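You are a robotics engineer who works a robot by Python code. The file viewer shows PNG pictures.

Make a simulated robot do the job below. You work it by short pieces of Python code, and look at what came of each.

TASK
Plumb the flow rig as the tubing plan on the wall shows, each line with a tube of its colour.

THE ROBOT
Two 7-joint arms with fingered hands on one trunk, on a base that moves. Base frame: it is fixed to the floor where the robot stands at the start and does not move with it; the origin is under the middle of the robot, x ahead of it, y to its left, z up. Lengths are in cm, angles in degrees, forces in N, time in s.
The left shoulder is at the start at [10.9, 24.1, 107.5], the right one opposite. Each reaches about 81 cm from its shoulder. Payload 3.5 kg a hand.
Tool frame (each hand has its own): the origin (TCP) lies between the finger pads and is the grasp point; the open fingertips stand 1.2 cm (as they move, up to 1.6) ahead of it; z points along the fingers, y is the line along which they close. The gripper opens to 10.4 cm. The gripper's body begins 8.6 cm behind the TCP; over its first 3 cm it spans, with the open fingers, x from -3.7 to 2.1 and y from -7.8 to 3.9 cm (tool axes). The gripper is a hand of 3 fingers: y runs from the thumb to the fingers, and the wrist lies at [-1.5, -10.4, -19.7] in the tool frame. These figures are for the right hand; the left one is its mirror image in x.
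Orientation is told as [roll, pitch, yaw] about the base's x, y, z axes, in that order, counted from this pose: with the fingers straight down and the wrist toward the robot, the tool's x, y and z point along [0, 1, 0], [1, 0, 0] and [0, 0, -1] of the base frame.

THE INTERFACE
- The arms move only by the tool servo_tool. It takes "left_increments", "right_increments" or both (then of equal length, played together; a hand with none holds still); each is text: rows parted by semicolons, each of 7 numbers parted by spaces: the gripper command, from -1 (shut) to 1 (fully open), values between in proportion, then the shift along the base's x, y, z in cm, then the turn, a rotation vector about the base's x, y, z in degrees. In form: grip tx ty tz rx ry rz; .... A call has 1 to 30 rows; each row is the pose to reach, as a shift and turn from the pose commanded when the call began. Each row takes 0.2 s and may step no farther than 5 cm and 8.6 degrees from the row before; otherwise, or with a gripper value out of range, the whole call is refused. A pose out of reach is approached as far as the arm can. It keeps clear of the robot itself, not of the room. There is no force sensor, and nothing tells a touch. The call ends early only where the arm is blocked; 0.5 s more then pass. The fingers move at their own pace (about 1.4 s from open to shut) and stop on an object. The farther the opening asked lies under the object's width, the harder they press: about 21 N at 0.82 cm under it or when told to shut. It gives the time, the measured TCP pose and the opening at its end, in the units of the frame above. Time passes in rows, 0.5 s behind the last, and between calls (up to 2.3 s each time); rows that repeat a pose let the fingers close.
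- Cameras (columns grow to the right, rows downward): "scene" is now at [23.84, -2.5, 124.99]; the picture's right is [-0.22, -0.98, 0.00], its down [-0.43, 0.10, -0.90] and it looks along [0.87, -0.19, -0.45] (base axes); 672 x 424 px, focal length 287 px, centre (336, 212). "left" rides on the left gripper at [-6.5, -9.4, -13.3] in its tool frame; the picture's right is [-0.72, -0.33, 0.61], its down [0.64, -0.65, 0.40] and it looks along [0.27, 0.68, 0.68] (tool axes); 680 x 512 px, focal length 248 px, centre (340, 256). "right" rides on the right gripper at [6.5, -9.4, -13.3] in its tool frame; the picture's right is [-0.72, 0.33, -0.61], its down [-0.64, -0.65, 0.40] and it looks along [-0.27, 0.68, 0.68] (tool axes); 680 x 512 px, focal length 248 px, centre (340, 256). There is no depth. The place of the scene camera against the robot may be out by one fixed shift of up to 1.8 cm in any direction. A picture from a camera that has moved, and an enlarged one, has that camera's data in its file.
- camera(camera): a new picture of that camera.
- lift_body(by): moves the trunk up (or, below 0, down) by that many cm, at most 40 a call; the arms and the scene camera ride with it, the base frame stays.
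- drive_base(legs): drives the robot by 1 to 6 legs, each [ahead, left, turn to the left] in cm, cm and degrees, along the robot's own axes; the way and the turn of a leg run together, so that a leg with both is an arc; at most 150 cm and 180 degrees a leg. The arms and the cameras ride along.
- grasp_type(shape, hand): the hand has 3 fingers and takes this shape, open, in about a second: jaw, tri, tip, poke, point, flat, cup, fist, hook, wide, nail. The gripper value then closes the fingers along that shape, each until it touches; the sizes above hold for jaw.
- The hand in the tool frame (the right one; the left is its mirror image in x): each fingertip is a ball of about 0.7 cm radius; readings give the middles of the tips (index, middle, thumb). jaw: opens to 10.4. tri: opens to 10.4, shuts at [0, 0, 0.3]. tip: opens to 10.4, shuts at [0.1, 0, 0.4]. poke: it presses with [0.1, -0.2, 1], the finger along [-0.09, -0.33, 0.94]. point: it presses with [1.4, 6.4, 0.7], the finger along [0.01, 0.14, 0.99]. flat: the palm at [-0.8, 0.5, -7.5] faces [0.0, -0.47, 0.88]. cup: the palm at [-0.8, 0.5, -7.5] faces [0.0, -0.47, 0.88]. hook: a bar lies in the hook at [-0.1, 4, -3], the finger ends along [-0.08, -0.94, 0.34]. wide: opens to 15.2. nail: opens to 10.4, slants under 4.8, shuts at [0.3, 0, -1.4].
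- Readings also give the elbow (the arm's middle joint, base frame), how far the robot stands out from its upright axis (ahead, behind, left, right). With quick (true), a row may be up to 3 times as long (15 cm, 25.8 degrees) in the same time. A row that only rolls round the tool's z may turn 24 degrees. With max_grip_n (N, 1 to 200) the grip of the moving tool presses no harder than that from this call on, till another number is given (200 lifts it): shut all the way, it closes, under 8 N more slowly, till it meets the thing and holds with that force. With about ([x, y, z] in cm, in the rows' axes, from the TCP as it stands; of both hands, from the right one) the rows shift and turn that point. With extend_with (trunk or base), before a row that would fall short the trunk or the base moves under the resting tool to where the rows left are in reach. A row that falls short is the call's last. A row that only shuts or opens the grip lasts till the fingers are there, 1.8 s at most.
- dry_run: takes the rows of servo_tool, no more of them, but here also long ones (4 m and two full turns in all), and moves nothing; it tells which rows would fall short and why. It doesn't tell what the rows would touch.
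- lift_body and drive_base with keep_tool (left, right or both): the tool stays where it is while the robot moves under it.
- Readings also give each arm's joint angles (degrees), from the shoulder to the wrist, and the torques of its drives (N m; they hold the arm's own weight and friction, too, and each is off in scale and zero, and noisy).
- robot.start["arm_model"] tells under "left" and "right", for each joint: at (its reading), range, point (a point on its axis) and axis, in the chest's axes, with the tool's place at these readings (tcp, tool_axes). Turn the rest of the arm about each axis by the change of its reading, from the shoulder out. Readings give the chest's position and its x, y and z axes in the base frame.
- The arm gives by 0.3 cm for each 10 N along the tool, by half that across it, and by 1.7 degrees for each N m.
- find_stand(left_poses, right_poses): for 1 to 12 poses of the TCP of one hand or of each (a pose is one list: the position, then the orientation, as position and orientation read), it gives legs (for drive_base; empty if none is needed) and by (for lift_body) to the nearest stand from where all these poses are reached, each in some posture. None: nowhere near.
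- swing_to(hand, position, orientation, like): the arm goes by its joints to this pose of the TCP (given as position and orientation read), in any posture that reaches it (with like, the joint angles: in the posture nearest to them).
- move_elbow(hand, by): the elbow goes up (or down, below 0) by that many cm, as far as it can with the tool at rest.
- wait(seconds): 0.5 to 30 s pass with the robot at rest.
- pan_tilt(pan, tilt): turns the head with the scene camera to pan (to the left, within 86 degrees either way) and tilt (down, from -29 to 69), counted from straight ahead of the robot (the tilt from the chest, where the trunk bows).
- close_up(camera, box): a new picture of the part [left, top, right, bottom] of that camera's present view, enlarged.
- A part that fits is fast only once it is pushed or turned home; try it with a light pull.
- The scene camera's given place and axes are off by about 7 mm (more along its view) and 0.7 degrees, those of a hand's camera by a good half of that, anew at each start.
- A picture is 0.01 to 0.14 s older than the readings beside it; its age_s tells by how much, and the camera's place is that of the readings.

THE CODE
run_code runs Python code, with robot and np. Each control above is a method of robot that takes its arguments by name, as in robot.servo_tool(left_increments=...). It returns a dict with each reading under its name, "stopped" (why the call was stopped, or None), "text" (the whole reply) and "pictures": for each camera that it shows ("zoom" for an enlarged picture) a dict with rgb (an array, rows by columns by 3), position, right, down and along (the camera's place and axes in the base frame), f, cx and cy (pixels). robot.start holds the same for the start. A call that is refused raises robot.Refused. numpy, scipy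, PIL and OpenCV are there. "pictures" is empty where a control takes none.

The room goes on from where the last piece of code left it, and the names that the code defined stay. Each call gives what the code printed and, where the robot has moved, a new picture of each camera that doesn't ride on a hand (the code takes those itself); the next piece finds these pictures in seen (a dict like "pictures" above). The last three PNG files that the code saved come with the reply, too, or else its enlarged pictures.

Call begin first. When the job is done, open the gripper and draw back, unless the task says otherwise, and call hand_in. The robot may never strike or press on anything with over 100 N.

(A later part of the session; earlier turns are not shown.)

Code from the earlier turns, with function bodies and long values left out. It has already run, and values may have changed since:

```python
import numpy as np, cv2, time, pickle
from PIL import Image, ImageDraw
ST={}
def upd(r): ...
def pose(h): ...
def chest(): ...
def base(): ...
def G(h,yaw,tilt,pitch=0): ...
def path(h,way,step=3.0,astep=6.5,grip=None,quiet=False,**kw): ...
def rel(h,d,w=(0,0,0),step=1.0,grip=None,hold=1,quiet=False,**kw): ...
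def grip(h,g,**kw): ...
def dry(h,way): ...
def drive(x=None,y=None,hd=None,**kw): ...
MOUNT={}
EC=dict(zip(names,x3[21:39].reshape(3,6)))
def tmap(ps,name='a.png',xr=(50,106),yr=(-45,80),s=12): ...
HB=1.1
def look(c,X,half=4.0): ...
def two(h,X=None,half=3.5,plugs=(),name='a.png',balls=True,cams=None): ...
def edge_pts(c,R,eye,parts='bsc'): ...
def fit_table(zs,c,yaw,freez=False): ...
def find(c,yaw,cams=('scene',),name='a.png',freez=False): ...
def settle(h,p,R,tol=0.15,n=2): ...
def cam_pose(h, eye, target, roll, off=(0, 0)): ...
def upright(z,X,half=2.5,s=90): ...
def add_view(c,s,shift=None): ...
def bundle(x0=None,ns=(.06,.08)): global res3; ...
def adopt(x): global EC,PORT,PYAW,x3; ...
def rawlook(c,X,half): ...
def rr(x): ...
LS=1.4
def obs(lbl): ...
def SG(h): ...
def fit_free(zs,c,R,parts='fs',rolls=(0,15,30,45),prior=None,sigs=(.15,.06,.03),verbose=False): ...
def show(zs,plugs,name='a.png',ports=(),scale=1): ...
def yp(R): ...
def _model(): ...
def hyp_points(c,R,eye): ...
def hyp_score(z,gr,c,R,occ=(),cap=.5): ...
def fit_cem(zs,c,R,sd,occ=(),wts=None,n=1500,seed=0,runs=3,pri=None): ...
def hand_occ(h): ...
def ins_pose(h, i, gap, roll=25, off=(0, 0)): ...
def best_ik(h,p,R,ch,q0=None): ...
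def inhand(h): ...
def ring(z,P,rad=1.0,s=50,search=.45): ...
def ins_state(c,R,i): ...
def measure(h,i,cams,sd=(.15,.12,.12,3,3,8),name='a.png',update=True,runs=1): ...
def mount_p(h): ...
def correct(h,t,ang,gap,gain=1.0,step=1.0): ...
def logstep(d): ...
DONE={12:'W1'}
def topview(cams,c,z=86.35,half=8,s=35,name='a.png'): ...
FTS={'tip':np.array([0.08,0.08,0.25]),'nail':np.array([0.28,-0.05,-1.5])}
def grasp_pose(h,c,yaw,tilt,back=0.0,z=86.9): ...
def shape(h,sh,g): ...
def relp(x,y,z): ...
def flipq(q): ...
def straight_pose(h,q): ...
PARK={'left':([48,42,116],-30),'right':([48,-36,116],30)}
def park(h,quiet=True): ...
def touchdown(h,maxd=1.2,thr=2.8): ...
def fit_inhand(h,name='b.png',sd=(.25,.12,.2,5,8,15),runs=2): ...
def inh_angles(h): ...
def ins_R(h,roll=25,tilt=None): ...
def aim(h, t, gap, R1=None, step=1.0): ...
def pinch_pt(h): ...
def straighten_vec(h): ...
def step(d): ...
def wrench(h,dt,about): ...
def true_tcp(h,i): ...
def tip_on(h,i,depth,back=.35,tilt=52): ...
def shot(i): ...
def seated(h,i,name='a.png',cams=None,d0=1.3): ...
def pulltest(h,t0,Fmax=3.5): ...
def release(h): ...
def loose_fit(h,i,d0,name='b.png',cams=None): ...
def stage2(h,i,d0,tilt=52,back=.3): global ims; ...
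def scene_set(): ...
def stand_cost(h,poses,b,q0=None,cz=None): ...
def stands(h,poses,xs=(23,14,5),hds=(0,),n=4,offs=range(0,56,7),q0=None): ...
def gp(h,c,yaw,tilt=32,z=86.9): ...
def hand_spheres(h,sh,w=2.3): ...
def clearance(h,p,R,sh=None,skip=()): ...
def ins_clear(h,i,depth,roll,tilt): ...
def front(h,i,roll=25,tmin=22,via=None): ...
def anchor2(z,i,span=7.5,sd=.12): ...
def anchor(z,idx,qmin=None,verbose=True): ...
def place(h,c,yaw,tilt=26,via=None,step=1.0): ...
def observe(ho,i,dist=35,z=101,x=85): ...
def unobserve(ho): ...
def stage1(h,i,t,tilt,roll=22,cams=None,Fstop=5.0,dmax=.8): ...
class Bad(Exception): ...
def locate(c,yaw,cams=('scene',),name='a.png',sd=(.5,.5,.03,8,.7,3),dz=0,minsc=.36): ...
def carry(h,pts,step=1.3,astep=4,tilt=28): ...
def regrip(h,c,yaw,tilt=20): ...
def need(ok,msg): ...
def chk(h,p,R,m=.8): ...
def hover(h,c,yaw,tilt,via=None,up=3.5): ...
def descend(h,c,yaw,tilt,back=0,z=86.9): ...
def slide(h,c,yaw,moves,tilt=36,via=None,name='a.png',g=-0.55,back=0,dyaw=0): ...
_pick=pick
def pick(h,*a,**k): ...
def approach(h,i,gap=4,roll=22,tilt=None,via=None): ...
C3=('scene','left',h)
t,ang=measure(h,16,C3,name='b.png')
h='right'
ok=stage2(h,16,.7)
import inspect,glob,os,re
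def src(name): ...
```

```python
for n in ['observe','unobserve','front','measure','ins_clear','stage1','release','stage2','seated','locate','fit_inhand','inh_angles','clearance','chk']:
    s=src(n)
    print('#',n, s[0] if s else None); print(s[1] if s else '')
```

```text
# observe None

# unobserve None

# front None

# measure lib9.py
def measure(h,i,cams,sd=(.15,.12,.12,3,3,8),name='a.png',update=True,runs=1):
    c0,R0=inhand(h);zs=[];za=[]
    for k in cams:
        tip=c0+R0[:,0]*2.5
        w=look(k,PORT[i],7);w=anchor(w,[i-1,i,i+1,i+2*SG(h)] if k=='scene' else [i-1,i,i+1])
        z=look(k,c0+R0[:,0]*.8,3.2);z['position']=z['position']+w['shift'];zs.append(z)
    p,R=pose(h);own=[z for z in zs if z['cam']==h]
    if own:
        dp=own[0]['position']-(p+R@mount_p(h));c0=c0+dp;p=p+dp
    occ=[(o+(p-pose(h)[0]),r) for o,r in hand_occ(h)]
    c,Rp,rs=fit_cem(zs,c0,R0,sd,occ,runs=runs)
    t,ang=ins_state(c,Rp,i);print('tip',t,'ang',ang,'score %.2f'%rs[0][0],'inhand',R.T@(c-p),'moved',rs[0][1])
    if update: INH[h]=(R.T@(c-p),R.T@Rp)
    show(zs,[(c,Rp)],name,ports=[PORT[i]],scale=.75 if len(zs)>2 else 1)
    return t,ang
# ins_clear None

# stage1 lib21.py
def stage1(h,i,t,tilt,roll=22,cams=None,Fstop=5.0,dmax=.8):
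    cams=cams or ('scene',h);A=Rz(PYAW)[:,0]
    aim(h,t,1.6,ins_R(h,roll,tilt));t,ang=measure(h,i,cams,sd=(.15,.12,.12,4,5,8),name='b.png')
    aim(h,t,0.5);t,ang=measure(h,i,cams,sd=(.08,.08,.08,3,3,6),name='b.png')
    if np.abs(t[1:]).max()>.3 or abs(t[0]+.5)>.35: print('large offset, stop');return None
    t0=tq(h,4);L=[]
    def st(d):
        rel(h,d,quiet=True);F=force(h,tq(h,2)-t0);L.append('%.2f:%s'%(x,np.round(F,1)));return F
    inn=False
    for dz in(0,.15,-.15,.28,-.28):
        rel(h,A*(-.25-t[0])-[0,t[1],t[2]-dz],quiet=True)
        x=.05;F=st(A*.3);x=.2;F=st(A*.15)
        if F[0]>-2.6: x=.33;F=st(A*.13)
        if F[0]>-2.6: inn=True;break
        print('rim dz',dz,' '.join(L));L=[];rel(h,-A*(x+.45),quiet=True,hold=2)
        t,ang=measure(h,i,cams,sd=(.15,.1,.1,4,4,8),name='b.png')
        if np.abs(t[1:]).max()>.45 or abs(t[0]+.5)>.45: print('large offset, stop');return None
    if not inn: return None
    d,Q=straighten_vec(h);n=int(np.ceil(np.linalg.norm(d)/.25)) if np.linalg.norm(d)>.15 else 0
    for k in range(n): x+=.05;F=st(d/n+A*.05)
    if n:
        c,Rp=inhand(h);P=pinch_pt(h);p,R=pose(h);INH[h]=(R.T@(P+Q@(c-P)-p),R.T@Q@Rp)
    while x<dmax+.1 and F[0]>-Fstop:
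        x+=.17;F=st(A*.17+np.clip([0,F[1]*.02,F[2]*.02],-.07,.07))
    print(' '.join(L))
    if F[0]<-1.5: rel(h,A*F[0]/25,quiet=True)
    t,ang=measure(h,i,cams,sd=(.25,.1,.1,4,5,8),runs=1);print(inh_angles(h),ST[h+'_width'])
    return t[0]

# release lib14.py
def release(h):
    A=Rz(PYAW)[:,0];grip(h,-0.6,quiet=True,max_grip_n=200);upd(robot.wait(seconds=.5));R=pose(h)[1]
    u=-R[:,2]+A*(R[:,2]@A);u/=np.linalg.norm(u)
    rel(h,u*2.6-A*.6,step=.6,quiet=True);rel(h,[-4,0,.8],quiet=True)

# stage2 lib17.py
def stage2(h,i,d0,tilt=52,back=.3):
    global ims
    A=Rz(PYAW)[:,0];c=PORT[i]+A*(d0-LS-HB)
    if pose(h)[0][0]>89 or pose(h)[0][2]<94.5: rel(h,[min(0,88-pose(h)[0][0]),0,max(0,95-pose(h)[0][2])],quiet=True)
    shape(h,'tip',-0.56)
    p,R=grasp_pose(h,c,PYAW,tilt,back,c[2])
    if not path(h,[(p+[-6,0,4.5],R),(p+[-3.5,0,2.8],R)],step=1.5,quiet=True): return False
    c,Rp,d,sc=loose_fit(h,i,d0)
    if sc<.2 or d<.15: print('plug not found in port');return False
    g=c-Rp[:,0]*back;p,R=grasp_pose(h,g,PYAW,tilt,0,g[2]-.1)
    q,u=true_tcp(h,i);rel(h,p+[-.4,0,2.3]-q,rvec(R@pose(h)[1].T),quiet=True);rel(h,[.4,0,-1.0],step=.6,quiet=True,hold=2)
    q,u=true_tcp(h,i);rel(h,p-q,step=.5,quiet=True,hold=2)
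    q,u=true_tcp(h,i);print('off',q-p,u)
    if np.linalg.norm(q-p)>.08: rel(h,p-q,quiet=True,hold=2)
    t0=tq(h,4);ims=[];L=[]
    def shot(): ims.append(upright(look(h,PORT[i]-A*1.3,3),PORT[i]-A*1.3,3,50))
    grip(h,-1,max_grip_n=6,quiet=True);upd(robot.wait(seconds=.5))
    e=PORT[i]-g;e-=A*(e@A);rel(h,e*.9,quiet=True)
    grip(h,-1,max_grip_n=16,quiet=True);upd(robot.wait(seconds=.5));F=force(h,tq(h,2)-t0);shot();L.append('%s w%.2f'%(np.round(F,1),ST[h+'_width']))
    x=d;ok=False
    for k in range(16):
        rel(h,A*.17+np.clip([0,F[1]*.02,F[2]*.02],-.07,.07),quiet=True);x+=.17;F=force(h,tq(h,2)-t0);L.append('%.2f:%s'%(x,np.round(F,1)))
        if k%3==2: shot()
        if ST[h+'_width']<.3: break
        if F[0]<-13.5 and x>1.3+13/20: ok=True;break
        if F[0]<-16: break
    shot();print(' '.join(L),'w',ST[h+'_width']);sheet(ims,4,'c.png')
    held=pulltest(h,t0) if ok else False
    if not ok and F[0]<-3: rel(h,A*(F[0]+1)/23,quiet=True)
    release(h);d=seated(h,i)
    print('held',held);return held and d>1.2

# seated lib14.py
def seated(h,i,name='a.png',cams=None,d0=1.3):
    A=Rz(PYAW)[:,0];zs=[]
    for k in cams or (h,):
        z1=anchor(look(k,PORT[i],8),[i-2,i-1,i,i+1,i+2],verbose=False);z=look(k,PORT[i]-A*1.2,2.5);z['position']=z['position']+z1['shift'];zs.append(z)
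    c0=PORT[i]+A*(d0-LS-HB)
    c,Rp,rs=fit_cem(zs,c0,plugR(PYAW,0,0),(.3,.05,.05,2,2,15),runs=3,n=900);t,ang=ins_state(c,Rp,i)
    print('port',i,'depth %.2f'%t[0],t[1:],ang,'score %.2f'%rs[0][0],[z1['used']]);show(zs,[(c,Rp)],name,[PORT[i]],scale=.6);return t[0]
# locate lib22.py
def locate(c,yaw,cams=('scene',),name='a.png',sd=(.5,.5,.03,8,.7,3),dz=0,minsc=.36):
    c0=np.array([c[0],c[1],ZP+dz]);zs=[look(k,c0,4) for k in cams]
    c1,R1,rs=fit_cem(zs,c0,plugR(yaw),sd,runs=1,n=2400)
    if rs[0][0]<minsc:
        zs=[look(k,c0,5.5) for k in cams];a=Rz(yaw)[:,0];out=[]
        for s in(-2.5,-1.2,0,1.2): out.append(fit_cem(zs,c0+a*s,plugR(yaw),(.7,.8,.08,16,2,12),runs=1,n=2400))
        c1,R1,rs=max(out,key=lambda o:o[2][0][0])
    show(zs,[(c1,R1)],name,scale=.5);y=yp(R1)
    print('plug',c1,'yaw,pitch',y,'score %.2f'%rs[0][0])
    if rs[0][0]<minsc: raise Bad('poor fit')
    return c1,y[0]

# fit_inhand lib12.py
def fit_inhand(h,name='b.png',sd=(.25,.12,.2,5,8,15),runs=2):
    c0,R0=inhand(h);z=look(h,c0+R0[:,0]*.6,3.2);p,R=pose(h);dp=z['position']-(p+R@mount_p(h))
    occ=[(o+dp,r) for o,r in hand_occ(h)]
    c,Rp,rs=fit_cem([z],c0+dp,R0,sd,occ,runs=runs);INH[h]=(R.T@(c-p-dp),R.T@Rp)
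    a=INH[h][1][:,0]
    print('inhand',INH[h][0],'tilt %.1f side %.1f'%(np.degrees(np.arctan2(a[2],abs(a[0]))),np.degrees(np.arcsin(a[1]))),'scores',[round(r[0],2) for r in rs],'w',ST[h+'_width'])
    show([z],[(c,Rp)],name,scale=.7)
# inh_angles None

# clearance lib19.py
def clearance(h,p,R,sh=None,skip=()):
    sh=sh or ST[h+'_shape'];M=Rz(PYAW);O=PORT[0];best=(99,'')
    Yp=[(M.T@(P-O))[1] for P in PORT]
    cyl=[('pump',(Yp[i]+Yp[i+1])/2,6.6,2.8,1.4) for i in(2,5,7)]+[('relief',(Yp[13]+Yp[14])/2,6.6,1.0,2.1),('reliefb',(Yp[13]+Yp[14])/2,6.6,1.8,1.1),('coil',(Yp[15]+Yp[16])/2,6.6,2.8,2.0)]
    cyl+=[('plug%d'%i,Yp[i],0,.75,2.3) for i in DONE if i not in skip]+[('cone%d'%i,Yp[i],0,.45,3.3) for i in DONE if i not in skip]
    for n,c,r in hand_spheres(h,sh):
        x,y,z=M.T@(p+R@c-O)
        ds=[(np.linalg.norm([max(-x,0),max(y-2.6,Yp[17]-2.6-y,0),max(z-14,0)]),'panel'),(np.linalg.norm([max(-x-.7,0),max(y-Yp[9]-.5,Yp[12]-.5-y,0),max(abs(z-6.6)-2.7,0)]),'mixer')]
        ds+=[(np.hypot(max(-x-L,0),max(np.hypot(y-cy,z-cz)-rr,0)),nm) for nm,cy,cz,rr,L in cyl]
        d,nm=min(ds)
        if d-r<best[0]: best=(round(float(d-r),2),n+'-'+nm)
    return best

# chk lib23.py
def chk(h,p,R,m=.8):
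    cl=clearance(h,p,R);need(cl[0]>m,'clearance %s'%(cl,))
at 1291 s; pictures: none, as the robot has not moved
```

```python
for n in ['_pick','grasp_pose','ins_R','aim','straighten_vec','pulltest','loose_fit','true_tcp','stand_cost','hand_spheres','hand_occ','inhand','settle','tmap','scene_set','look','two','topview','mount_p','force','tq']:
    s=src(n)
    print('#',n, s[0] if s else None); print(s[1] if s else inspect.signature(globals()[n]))
print(os.listdir('.')[:80])
```

```text
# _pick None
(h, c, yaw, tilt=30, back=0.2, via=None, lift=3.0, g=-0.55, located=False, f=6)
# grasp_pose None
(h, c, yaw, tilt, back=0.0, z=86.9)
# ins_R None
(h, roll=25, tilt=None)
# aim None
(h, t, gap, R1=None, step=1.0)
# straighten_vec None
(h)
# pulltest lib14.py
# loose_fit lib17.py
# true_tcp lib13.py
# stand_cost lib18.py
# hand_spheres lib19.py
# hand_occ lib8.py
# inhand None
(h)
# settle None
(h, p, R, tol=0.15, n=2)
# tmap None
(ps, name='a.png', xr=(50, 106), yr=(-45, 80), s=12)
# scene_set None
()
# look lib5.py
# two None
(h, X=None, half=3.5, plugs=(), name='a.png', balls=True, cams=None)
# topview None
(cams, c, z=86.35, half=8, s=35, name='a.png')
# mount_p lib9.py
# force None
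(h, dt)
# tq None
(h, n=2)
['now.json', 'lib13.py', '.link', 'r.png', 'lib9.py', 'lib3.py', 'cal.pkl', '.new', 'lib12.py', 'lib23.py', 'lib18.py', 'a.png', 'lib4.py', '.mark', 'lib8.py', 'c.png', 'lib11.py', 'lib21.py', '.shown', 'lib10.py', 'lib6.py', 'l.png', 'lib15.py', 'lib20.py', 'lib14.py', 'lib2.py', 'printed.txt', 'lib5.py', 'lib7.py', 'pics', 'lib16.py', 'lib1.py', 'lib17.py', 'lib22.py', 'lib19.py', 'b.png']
at 1291 s; pictures: none, as the robot has not moved
```

```python
park('right');print(base(),chest()[0],PARK)
SS=scene_set();tmap(SS,'a.png',(50,106),(-45,35),14)
for h in('left','right'): print(h,pose(h)[0],ST[h+'_shape'],ST.get(h+'_joints'))
print([k for k in ST])
```

```text
[22.84 -3.05  0.1 ] [ 28.36  -3.22 117.47] {'left': ([48, 42, 116], -30), 'right': ([48, -36, 116], 30)}
left [ 70.85  39.04 115.89] tip None
right [ 70.72 -39.05 115.87] tip None
['stopped', 'text', 't', 'left_position', 'left_orientation', 'left_width', 'left_shape', 'left_fingertips', 'left_joint angles', 'left_joint torques', 'left_elbow', 'right_position', 'right_orientation', 'right_width', 'right_shape', 'right_fingertips', 'right_joint angles', 'right_joint torques', 'right_elbow', 'trunk travel left (down, up)', 'robot x, y, heading', 'stands out', 'chest position', 'chest axes', 'head pan, tilt', "right joints allow a turn about the tool's z of", "left joints allow a turn about the tool's z of", 'right hand out of reach, approached as far as the arm can']
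at 1294 s; pictures: scene, a.png
```

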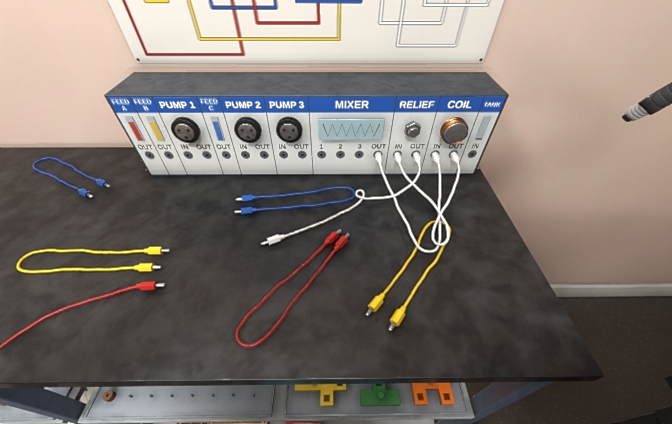

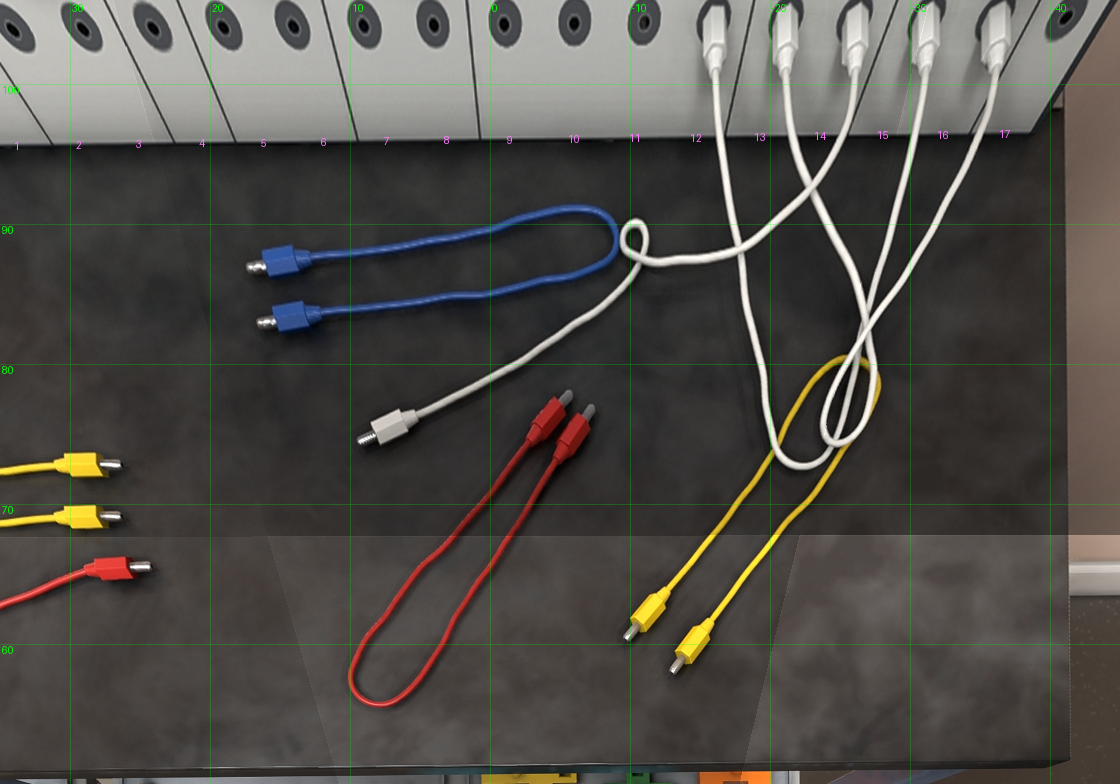

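```python
z=look('scene',[88,-10,87],7);Image.fromarray(z['rgb']).save('b.png')
for h in('right','left'):
    print(h,ST[h+'_joint angles'])
    print('start');stands(h,[gp(h,(75.5,7),-65)],n=3)
    print('end');stands(h,[gp(h,(66,-28),100)],n=3,hds=(0,-20,20))
    print('all');stands(h,[gp(h,(75.5,7),-65),gp(h,(69,-8),0,z=93),gp(h,(67,-20),50,z=93),gp(h,(66,-28),90)],n=3,hds=(0,-20,20))
```

```text
right [151.3, 74.9, -114.9, 128.0, -109.1, 91.1, -62.1]
start
0.24 (23, 56, 0) [[98, 39, -119, 65, -105, 102, 13]]
0.44 (23, 49, 0) [[97, 33, -117, 68, -101, 107, 21]]
0.66 (23, 42, 0) [[96, 25, -114, 68, -97, 110, 28]]
end
0.25 (23, -7, 0) [[113, 72, -138, 125, -139, 15, -96]]
0.47 (23, -7, -20) [[112, 34, -136, 106, -133, 4, -89]]
0.78 (14, -7, 20) [[92, 99, -114, 118, -99, 15, -140]]
all
1000.31 (14, 16, 20) []
1001.02 (23, 2, 20) []
1001.19 (23, 16, 0) []
left [108.2, 83.4, -67.6, 121.8, -113.5, 94.1, -78.9]
start
0.04 (5, 0, 0) [[97, 17, -116, 67, -133, 36, -59]]
0.04 (5, -7, 0) [[97, 27, -117, 72, -133, 31, -64]]
0.04 (5, 7, 0) [[95, 6, -116, 59, -131, 39, -59]]
end
Traceback (most recent call last):
  File "code121", line 5, in <module>
    print('end');stands(h,[gp(h,(66,-28),100)],n=3,hds=(0,-20,20))
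                 ~~~~~~^^^^^^^^^^^^^^^^^^^^^^^^^^^^^^^^^^^^^^^^^^^
IndexError: list index out of range
at 1294 s; pictures: b.png
```

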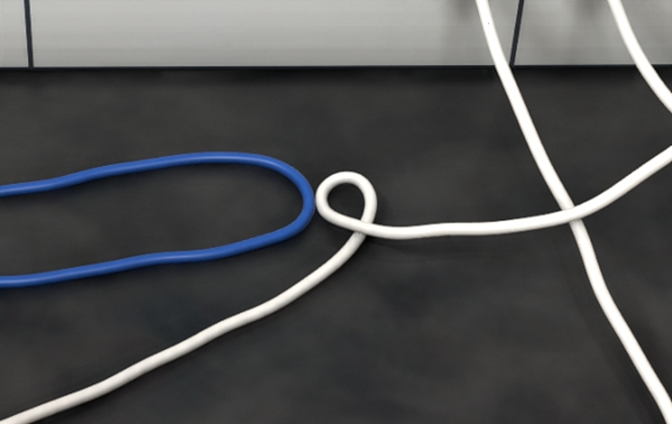

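```python
import sys
import dis
last=None;out=[]
for ins in dis.get_instructions(_pick):
    ln=ins.positions.lineno if ins.positions else None
    if ln!=last: out.append('\n%s: '%ln);last=ln
    if ins.opname in('PUSH_NULL','RESUME','POP_TOP','NOP'): continue
    out.append((ins.argrepr if ins.opname.startswith('LOAD') else ins.opname.lower()[:10]+('('+ins.argrepr+')' if ins.argrepr else ''))+' ')
print(''.join(out).replace(' + NULL','').replace('NULL|self',''))
print(FTS,MOUNT,EC,HB,LS)
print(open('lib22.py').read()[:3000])
```

```text
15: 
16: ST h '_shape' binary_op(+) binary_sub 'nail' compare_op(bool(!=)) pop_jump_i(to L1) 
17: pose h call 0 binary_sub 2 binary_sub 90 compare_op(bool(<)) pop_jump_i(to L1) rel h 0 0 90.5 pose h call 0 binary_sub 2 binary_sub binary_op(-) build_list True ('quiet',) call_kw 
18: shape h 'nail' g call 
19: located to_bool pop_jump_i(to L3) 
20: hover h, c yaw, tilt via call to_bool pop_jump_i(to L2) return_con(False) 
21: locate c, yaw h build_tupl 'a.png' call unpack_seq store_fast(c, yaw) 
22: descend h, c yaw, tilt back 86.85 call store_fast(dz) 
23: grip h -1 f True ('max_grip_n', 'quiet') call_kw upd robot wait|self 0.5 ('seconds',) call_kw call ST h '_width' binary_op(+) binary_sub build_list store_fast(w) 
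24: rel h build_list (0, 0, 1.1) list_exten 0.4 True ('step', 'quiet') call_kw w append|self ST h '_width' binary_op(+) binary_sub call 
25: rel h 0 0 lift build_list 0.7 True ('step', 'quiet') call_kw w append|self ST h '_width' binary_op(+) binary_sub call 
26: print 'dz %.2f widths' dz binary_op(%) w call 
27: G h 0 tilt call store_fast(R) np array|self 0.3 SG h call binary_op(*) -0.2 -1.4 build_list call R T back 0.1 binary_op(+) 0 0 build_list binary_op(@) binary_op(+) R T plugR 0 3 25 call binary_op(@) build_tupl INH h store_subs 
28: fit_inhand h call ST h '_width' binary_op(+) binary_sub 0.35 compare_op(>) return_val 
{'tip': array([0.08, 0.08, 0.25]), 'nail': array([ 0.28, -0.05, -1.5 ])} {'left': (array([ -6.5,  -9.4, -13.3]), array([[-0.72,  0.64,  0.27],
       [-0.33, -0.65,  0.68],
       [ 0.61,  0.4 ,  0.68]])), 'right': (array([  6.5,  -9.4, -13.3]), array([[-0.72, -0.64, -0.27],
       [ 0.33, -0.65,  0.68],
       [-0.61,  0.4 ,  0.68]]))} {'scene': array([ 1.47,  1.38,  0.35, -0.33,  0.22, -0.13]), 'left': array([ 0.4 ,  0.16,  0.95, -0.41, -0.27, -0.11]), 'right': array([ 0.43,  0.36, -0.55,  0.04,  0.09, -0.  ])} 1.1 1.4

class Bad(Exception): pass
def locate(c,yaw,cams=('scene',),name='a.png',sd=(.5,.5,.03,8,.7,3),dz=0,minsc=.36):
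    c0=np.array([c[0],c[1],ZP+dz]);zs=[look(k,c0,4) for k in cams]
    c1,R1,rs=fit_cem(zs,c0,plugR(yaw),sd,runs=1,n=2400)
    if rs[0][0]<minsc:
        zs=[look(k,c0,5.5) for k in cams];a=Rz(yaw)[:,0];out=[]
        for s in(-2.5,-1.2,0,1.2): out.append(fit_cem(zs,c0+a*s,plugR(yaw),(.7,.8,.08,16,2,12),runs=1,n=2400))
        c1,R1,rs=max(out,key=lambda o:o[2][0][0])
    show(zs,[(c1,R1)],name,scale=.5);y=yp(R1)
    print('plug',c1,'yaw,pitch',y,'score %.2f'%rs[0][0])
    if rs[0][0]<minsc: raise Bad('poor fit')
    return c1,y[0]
at 1294 s; pictures: none, as the robot has not moved
```

```python
def wrap(a): return (a+180)%360-180
def rpick(h,c,yaw,tilt=30,back=-.1,lift=2.5,f=6,dyaw=180):
    # plug already located (c, yaw of its stem); the hand points the other way
    hy=wrap(yaw+dyaw)
    dz=descend(h,c,hy,tilt,back,86.85)
    grip(h,-1,max_grip_n=f,quiet=True);upd(robot.wait(seconds=.5));w=[ST[h+'_width']]
    rel(h,[0,0,1.1],step=.4,quiet=True);w.append(ST[h+'_width'])
    rel(h,[0,0,lift],step=.7,quiet=True);w.append(ST[h+'_width'])
    print('dz %.2f'%dz,w);need(w[-1]>.35,'no grip');return hy
h='left'
for hy,c in((-65,(75.5,7)),(-30,(71,0)),(0,(69,-8)),(20,(68,-14)),(35,(68,-18))):
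    print(hy,stand_cost(h,[gp(h,c,hy)],(23,-3,0)),stand_cost(h,[gp(h,c,hy)],(14,-7,0)),stand_cost(h,[gp(h,c,hy)],(23,-7,-20)))
shape(h,'nail',-.55)
hover(h,(75.5,7),-65,30,via=[(np.array([68,22,104.]),G(h,-55,30))])
print(ST['left_joint angles'])
c,yaw=locate((75.5,7),115,('left',),'a.png');c2,y2=locate((75.5,7),115,('scene',),'b.png')
```

```text
-65 (np.float64(0.6584956333553453), [[101, 37, -122, 119, -159, 62, -32]]) (np.float64(0.22237939690154934), [[100, 38, -119, 99, -151, 44, -45]]) (np.float64(1001.1752291898367), [])
-30 (np.float64(0.22053220182158154), [[99, 5, -119, 111, -134, 99, 6]]) (0, [[101, 12, -120, 100, -136, 85, -8]]) (np.float64(1.5755858801939073), [[99, 35, -125, 135, -139, 109, 18]])
0 (np.float64(1.5930144365949792), [[92, -21, -112, 75, -113, 112, 18]]) (np.float64(0.6271023195286995), [[95, -16, -115, 64, -116, 102, 4]]) (np.float64(0.81), [[97, 9, -116, 107, -104, 113, 42]])
20 (np.float64(1005.8774847874381), []) (np.float64(1004.9150127478274), []) (np.float64(0.9095378457314767), [[96, -6, -115, 79, -88, 113, 46]])
35 (np.float64(1009.8596490689208), []) (np.float64(1009.2573469030984), []) (np.float64(1.48130999075809), [[95, -18, -120, 51, -77, 113, 43]])
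left p [ 68.2   22.8  104.26] w 2.32 q [  99.   78.  -81.  144. -126.   78.  -65.] elb [ 40.  50. 118.]
['left hand out of reach, approached as far as the arm can: row 7 (row 7: joint 4 at its end (1 is at the shoulder); short by 0.9 cm and 1.0 degrees)', "left joints allow a turn about the tool's z of: [0.0, -280.0]"]
  err 20.68 cm 11.1 deg
Traceback (most recent call last):
  File "code124", line 14, in <module>
    hover(h,(75.5,7),-65,30,via=[(np.array([68,22,104.]),G(h,-55,30))])
    ~~~~~^^^^^^^^^^^^^^^^^^^^^^^^^^^^^^^^^^^^^^^^^^^^^^^^^^^^^^^^^^^^^^
Bad: hover short
at 1299 s; pictures: scene
```

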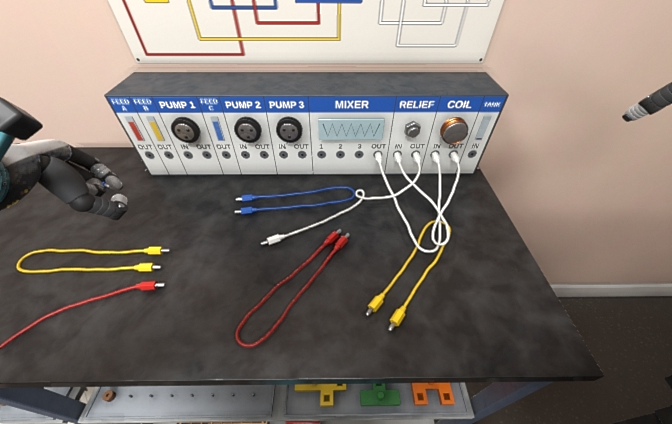

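```python
drive(13,-7,0,keep_tool='left')
print(ST['left_joint angles'],ST['right_elbow'])
hover(h,(75.5,7),-65,30)
print(ST['left_joint angles'])
c,yaw=locate((75.5,7),115,('left',),'a.png');c2,y2=locate((75.5,7),115,('scene',),'b.png')
```

```text
base [13.   -7.12 -0.3 ] None
[96.4, 71.3, -80.3, 120.2, -124.4, 68.5, -79.6] [10.09, -65.07, 124.75]
[80.6, 47.5, -88.0, 102.1, -145.6, 53.9, -72.6]
plug [75.61  7.26 86.73] yaw,pitch [115.61  -0.1 ] score 0.66
plug [75.4   7.17 86.73] yaw,pitch [114.07  -0.26] score 0.62
at 1304 s; pictures: scene, a.png, b.png
```

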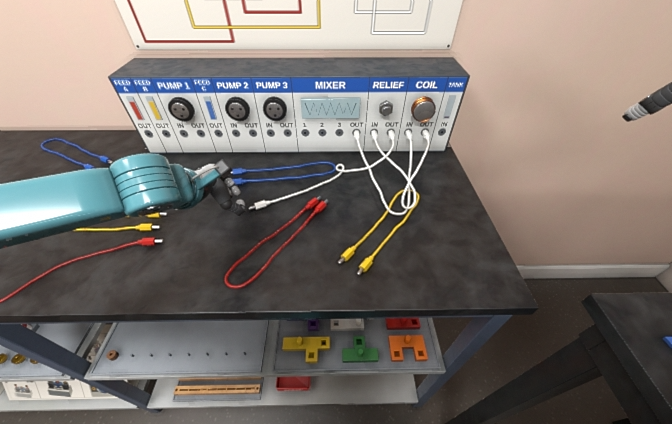

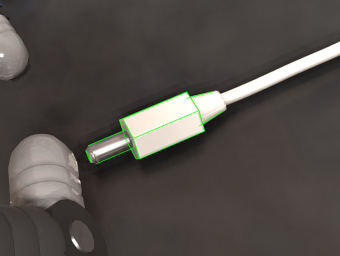

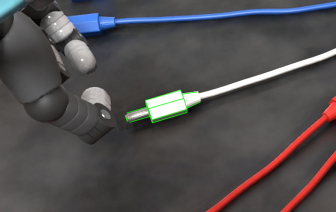

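```python
hy=rpick(h,c,yaw)
grip(h,-1,max_grip_n=12,quiet=True)
carry(h,[((73,3,91.5),-50),((69.5,-4,92.5),-20),((68,-10,92.5),-5)])
print(ST['left_joint angles'])
two(h,X=pose(h)[0],half=6,balls=False)
```

```text
touch cmd 85.20 z 85.52 [0.88 0.42 3.65]
dz 0.11 [1.09, 1.02, 1.01]
carry True w 0.83
[86.2, -13.4, -93.3, 63.9, -136.8, 113.3, -13.0]
at 1322 s; pictures: scene, a.png
```

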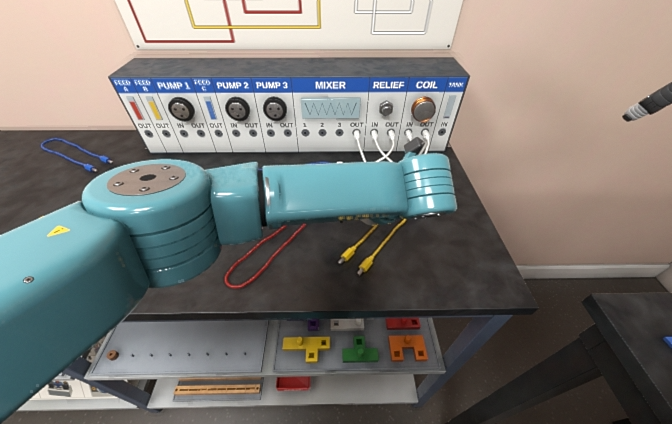

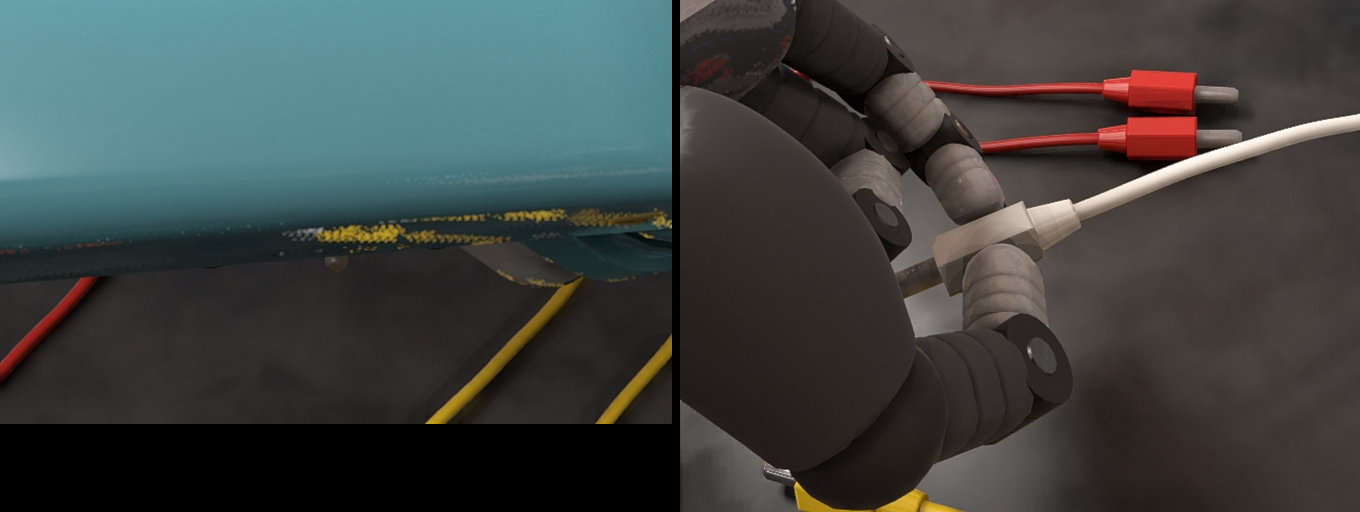

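```python
place(h,(68.5,-9.7),-5,tilt=28)
path(h,[(pose(h)[0]+[-2,3,8],G(h,-25,30))],quiet=True);park(h)
SS=scene_set();tmap(SS,'a.png',(50,106),(-45,35),14)
```

```text
w 0.83
touch cmd 85.48 z 85.68 [ 0.83 -0.31  2.77]
left p [ 61.14  34.42 115.53] w 2.4 q [ 142.   84. -103.  123. -111.   91.  -76.] elb [ 26.  47. 120.]
["left joints allow a turn about the tool's z of: [70.0, -270.0]"]
  err 0.52 cm 0.4 deg
at 1339 s; pictures: scene, a.png
```

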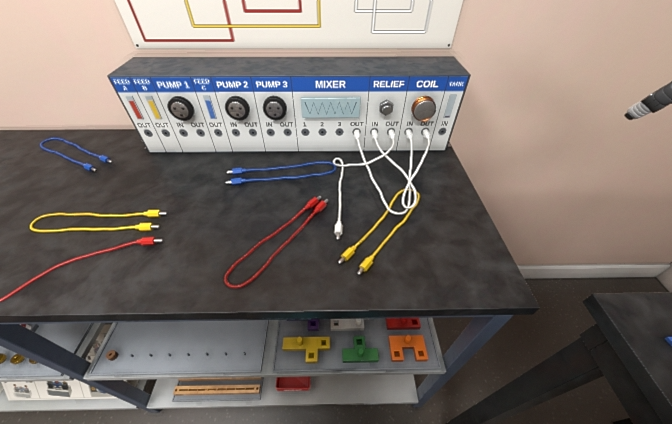

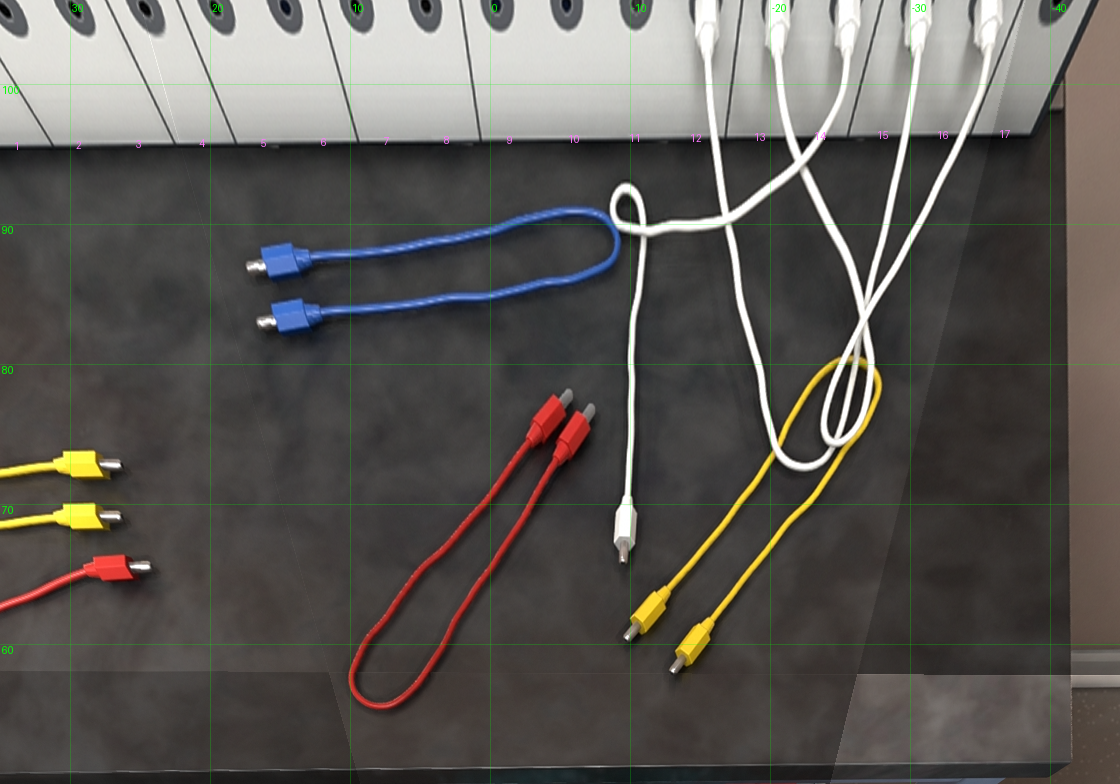

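```python
h='right'
P=[gp(h,(68.4,-9.7),-3),gp(h,(67,-18),40,z=93),gp(h,(68,-27),80,z=93),gp(h,(70,-33),105)]
b=stands(h,P,xs=(23,18,13,8),hds=(0,10),offs=range(14,40,4))
print(stand_cost(h,P[:1],(13,-7,0)),stand_cost(h,P,(13,-7,0)))
stands(h,[gp(h,(70,-33),-70)],xs=(23,13),hds=(0,20,40),offs=range(26,80,8))
```

```text
1.98 (23, -8, 0) [[95, -10, -113, 91, -111, 113, 26], [115, 20, -124, 138, -135, 95, 5], [130, 65, -145, 137, -157, 39, -53], [106, 73, -126, 110, -70, 17, -170]]
1000.39 (13, -8, 10) [[97, 3, -115, 83, -113, 106, 16], [117, 36, -128, 129, -138, 86, -7], [132, 73, -145, 124, -143, 32, -68]]
1000.48 (23, 16, 0) [[100, 35, -123, 126, -130, 107, 21]]
1000.48 (18, 12, 10) [[101, 40, -123, 123, -127, 107, 22]]
(np.float64(0.3813053796290299), [[96, -10, -115, 71, -115, 103, 7]]) (np.float64(1001.3551354618875), [[96, -10, -115, 71, -115, 103, 7], [115, 25, -124, 120, -137, 80, -11], [129, 51, -145, 115, -148, 23, -52]])
0.08 (23, 33, 0) [[98, 53, -123, 53, -108, 91, -4]]
0.11 (23, 25, 0) [[100, 53, -121, 70, -107, 99, 10]]
0.12 (13, 25, 20) [[99, 67, -127, 53, -103, 92, -1]]
0.17 (13, 17, 20) [[101, 66, -124, 67, -103, 100, 13]]
at 1339 s; pictures: none, as the robot has not moved
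```

```python
P=[gp(h,(68.4,-9.7),-3),gp(h,(71,-20),35,z=93),gp(h,(75,-28),65,z=93),gp(h,(77,-34),95)]
for b in((23,-7,0),(20,-7,0),(17,-7,0),(20,-3,0)): print(b,stand_cost(h,P,b))
drive(19,-7,0)
shape(h,'nail',-.55)
hover(h,(68.4,-9.7),-3,30,via=[(np.array([68,-20,106.]),G(h,15,30))])
c,yaw=locate((68.4,-9.7),177,(h,),'a.png');print(ST['right_joint angles'])
topview([h],c,name='b.png',half=9)
```

```text
(23, -7, 0) (np.float64(1003.12356289927), [[95, -8, -113, 93, -111, 113, 27], [115, 26, -125, 132, -136, 91, 0], [129, 54, -144, 127, -155, 45, -36]])
(20, -7, 0) (np.float64(1003.4724728892842), [[95, -8, -113, 87, -113, 110, 21], [115, 27, -124, 126, -136, 87, -5], [126, 52, -140, 121, -151, 41, -40]])
(17, -7, 0) (np.float64(1000.7268234371705), [[96, -8, -114, 81, -114, 107, 15], [115, 26, -124, 120, -135, 83, -9], [123, 49, -138, 113, -147, 38, -43]])
(20, -3, 0) (np.float64(1001.5015042487094), [[96, 0, -114, 96, -115, 110, 23], [117, 34, -127, 130, -140, 84, -8], [129, 58, -144, 119, -150, 36, -46]])
base [19.19 -7.14 -0.1 ] None
plug [68.34 -9.6  86.73] yaw,pitch [175.99  -0.11] score 0.63
[95.6, -6.9, -109.3, 92.7, -110.2, 115.1, 22.8]
at 1348 s; pictures: scene, a.png, b.png
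```

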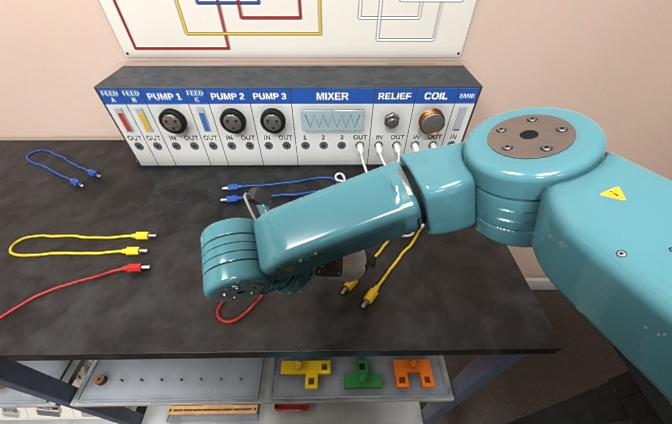

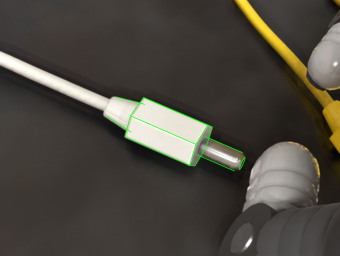

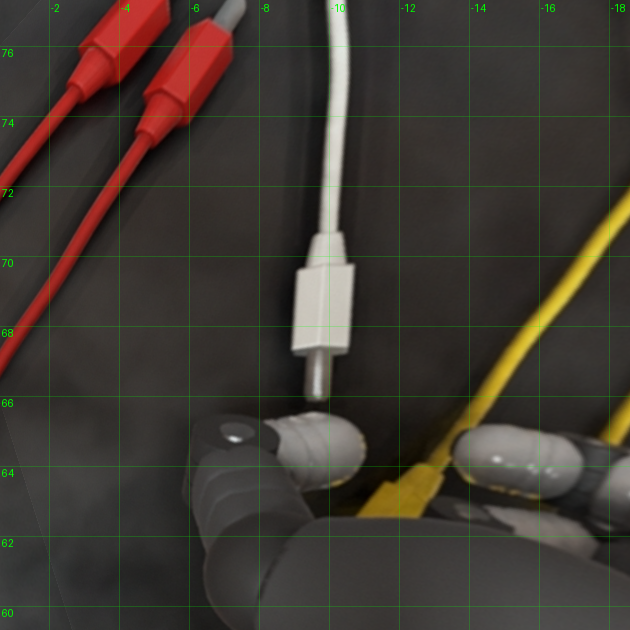

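```python
hy=rpick(h,c,yaw)
grip(h,-1,max_grip_n=12,quiet=True)
carry(h,[((69.5,-15,92),15),((71,-20,93),35),((74,-27,93),60)])
print(ST['right_joint angles'])
for y in(75,85,95):
    print(y,dry(h,[grasp_pose(h,(76,-33),y,28,0,91),grasp_pose(h,(76,-34),y,28,0,87)])[:400])
```

```text
touch cmd 85.33 z 85.52 [-0.53 -0.82  3.59]
dz 0.11 [1.03, 0.93, 0.93]
carry True w 0.84
[109.6, 51.0, -121.6, 119.7, -146.4, 56.9, -47.4]
75 every row is in reach
right fingertips at the last pose, as now bent (base frame): [[64.7, -54.1, 86.9], [61.9, -56.3, 90.2], [62.5, -53.0, 87.0]]
85 every row is in reach
right fingertips at the last pose, as now bent (base frame): [[64.8, -54.0, 86.9], [62.4, -56.5, 90.2], [62.4, -53.2, 87.0]]
95 every row is in reach
right fingertips at the last pose, as now bent (base frame): [[64.8, -53.8, 86.9], [62.9, -56.7, 90.2], [62.3, -53.5, 87.0]]
at 1366 s; pictures: scene
```

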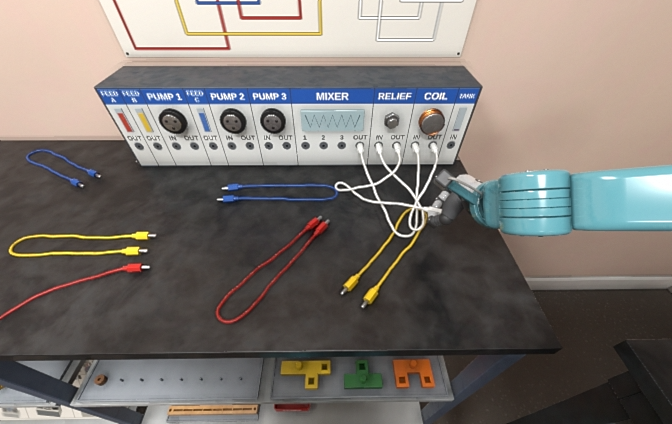

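```python
carry(h,[((75.5,-31,92.5),80),((76.5,-34,91),100)],astep=3)
print(ST['right_joint angles'],ST['right_elbow'])
z=look('scene',[82,-22,88],16);Image.fromarray(z['rgb']).save('b.png')
print(dry(h,[grasp_pose(h,(77,-34),112,28,0,90),grasp_pose(h,(77,-34),112,28,0,87)])[:300])
```

```text
carry True w 0.84
[100.1, 60.2, -113.1, 89.3, -65.6, 25.3, -169.3] [26.7, -65.9, 116.43]
right hand would fall short: row 1, 2 (row 1: joint 7 at its end (1 is at the shoulder); short by 0.6 cm and 7.0 degrees; another posture of the arm reaches the last pose; with extend_with the robot looks for a place from which the rows are in reach)
right fingertips at the last pose, as now bent (b
at 1369 s; pictures: scene, b.png
```

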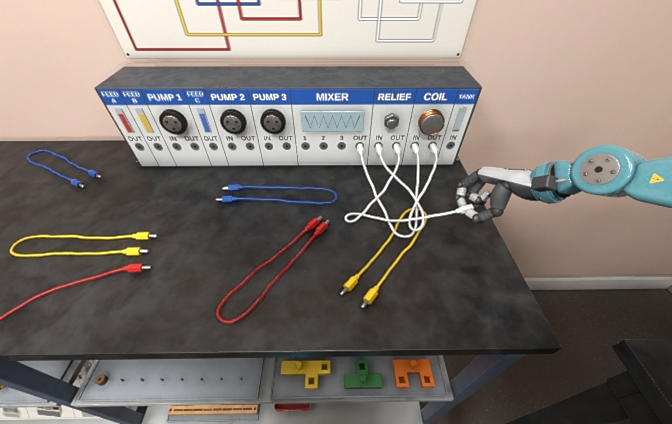

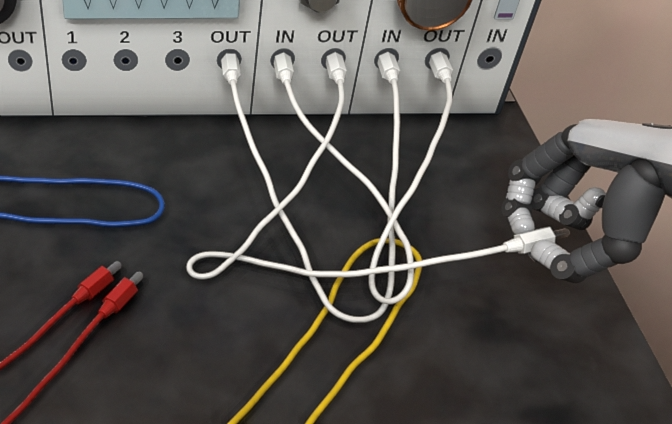

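```python
place(h,(77,-34.3),98,tilt=28)
print(ST['right_joint angles'])
p=pose(h)[0]
path(h,[(p+[-1,0,4],G(h,85,30)),(p+[-3,3,8],G(h,50,30)),(np.array([70,-30,106.]),G(h,30,30))],quiet=True);print(ST['right_joint angles']);park(h);print(ST['right_joint angles'])
SS=scene_set();tmap(SS,'a.png',(50,106),(-45,35),14)
```

```text
w 0.84
touch cmd 85.24 z 85.31 [-0.17  0.22  3.34]
[99.2, 59.8, -113.3, 89.9, -72.3, 23.2, -161.9]
[117.9, 52.6, -99.8, 131.6, -123.0, 97.5, -33.8]
[133.9, 75.5, -93.7, 126.7, -110.4, 96.9, -65.3]
at 1388 s; pictures: scene, a.png
```

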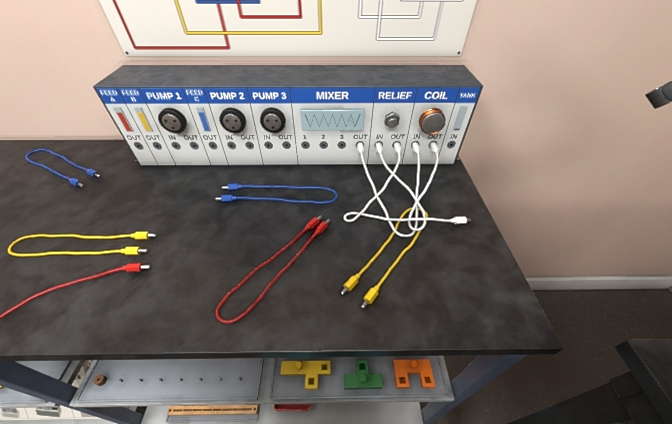

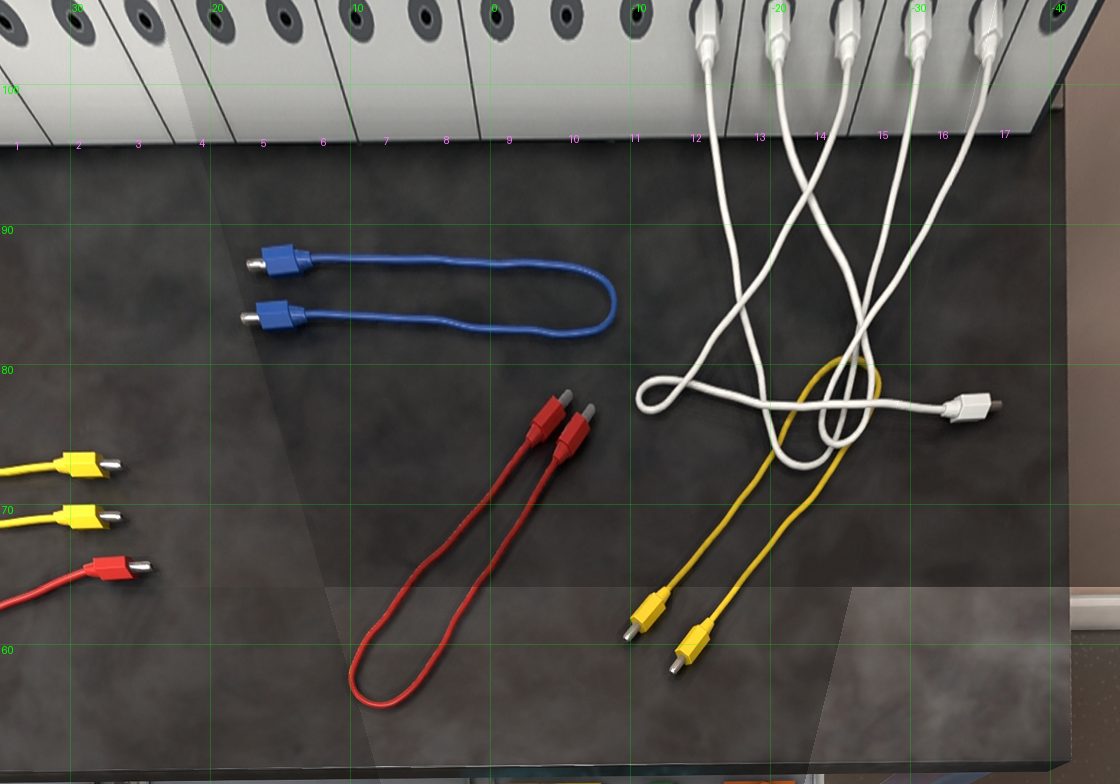

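```python
stands(h,[gp(h,(76.9,-34.2),-86)],xs=(23,18,13),hds=(0,20),offs=range(34,90,6))
stands(h,[gp(h,(76.9,-34.2),-86),gp(h,(80,-36),-45,z=91)],xs=(23,18,13),hds=(0,20),offs=range(34,90,6))
stands(h,[gp(h,(80,-36),-45,z=91),gp(h,(86,-37),0,z=92),gp(h,(94,-37),0,z=92)],xs=(23,18,13),hds=(0,20),offs=range(20,70,6))
ST['right_shape']='nail';print(clearance(h,*grasp_pose(h,(76.9,-34.2),-86,30)))
```

```text
0.14 (23, 24, 20) [[96, 64, -127, 43, -93, 98, 5]]
0.28 (23, 18, 20) [[99, 66, -123, 58, -94, 103, 17]]
0.39 (18, 12, 20) [[94, 51, -120, 41, -90, 106, 14]]
0.45 (23, 12, 20) [[99, 64, -121, 66, -92, 107, 28]]
0.15 (23, 23, 20) [[97, 65, -126, 46, -93, 99, 7], [120, 87, -132, 82, -128, 92, -13]]
0.30 (23, 17, 20) [[99, 66, -123, 59, -94, 104, 19], [116, 84, -128, 90, -125, 99, -4]]
0.42 (18, 11, 20) [[94, 51, -119, 43, -90, 106, 16], [112, 69, -128, 81, -116, 98, 0]]
0.47 (23, 11, 20) [[99, 63, -121, 67, -91, 107, 29], [114, 78, -126, 96, -121, 104, 5]]
0.05 (23, 13, 0) [[105, 43, -120, 73, -114, 97, -2], [111, 56, -126, 84, -132, 66, -32], [104, 39, -122, 53, -121, 57, -45]]
0.05 (23, 19, 0) [[104, 47, -121, 67, -116, 92, -9], [110, 59, -126, 76, -130, 58, -40], [100, 40, -121, 40, -114, 49, -57]]
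0.10 (13, 7, 20) [[105, 57, -123, 65, -112, 96, -4], [114, 71, -128, 79, -132, 67, -34], [103, 52, -125, 43, -115, 55, -48]]
0.11 (18, 13, 20) [[111, 71, -125, 79, -119, 97, -3], [119, 86, -128, 87, -138, 67, -40], [111, 67, -131, 59, -122, 54, -45]]
(2.97, 'wrist-relief')
at 1388 s; pictures: none, as the robot has not moved
```

```python
drive(22.5,24,20)
print(pose(h)[0],pose('left')[0])
shape(h,'nail',-.55)
hover(h,(76.9,-34.2),-86,30,via=[(np.array([73,-14,112.]),G(h,-10,30)),(np.array([74,-26,104.]),G(h,-60,30))])
c,yaw=locate((76.9,-34.2),-86,(h,),'a.png');print(ST['right_joint angles'])
topview([h],c,name='b.png',half=9)
```

```text
base [22.97 24.08 19.3 ] None
[ 79.85   5.95 116.32] [ 53.81  79.53 115.66]
right p [ 76.11  -5.22 113.8 ] w 2.39 q [ 170.   82. -134.  134. -113.  115.  -41.] elb [ 51. -23. 122.]
['right hand out of reach, approached as far as the arm can: row 6 (row 6: joint 1, 6 at its end (1 is at the shoulder); short by 0.6 cm and 1.0 degrees)', "right joints allow a turn about the tool's z of: [0.0, -100.0]"]
  err 35.60 cm 101.5 deg
Traceback (most recent call last):
  File "code134", line 4, in <module>
    hover(h,(76.9,-34.2),-86,30,via=[(np.array([73,-14,112.]),G(h,-10,30)),(np.array([74,-26,104.]),G(h,-60,30))])
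    ~~~~~^^^^^^^^^^^^^^^^^^^^^^^^^^^^^^^^^^^^^^^^^^^^^^^^^^^^^^^^^^^^^^^^^^^^^^^^^^^^^^^^^^^^^^^^^^^^^^^^^^^^^^^^^
Bad: hover short
at 1393 s; pictures: scene
```

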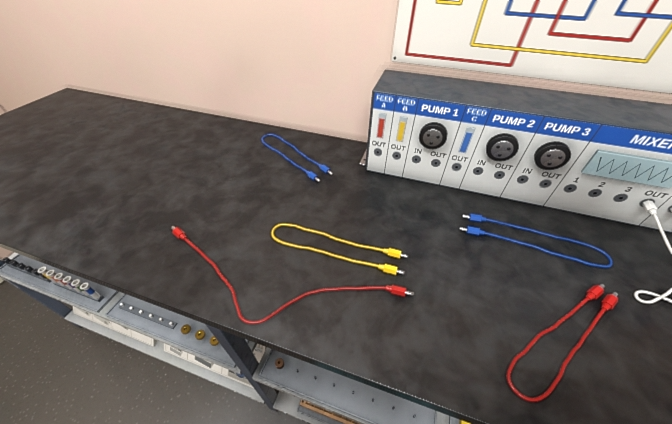

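```python
via=[(np.array([80,-22,108.]),G(h,20,30)),(np.array([79,-34,100.]),G(h,-20,30)),(np.array([77,-33,97.]),G(h,-70,30))]
t=dry(h,via);print(t[:400])
if t.startswith('every'):
    hover(h,(76.9,-34.2),-86,30,via=via)
    c,yaw=locate((76.9,-34.2),-86,(h,),'a.png');print(ST['right_joint angles'])
    topview([h],c,name='b.png',half=9)
```

```text
every row is in reach
right fingertips at the last pose, as now bent (base frame): [[62.8, -52.9, 98.3], [64.9, -50.0, 100.7], [66.7, -52.5, 98.4]]
right p [ 76.48  -6.8  113.16] w 2.39 q [ 170.   86. -134.  133. -116.  115.  -46.] elb [ 51. -23. 120.]
['right hand out of reach, approached as far as the arm can: row 1 (row 1: joint 1, 6 at its end (1 is at the shoulder); short by 0.9 cm and 0.0 degrees)', "right joints allow a turn about the tool's z of: [0.0, -90.0]"]
  err 34.02 cm 101.5 deg
Traceback (most recent call last):
  File "code135", line 4, in <module>
    hover(h,(76.9,-34.2),-86,30,via=via)
    ~~~~~^^^^^^^^^^^^^^^^^^^^^^^^^^^^^^^
Bad: hover short
at 1394 s; pictures: scene
```

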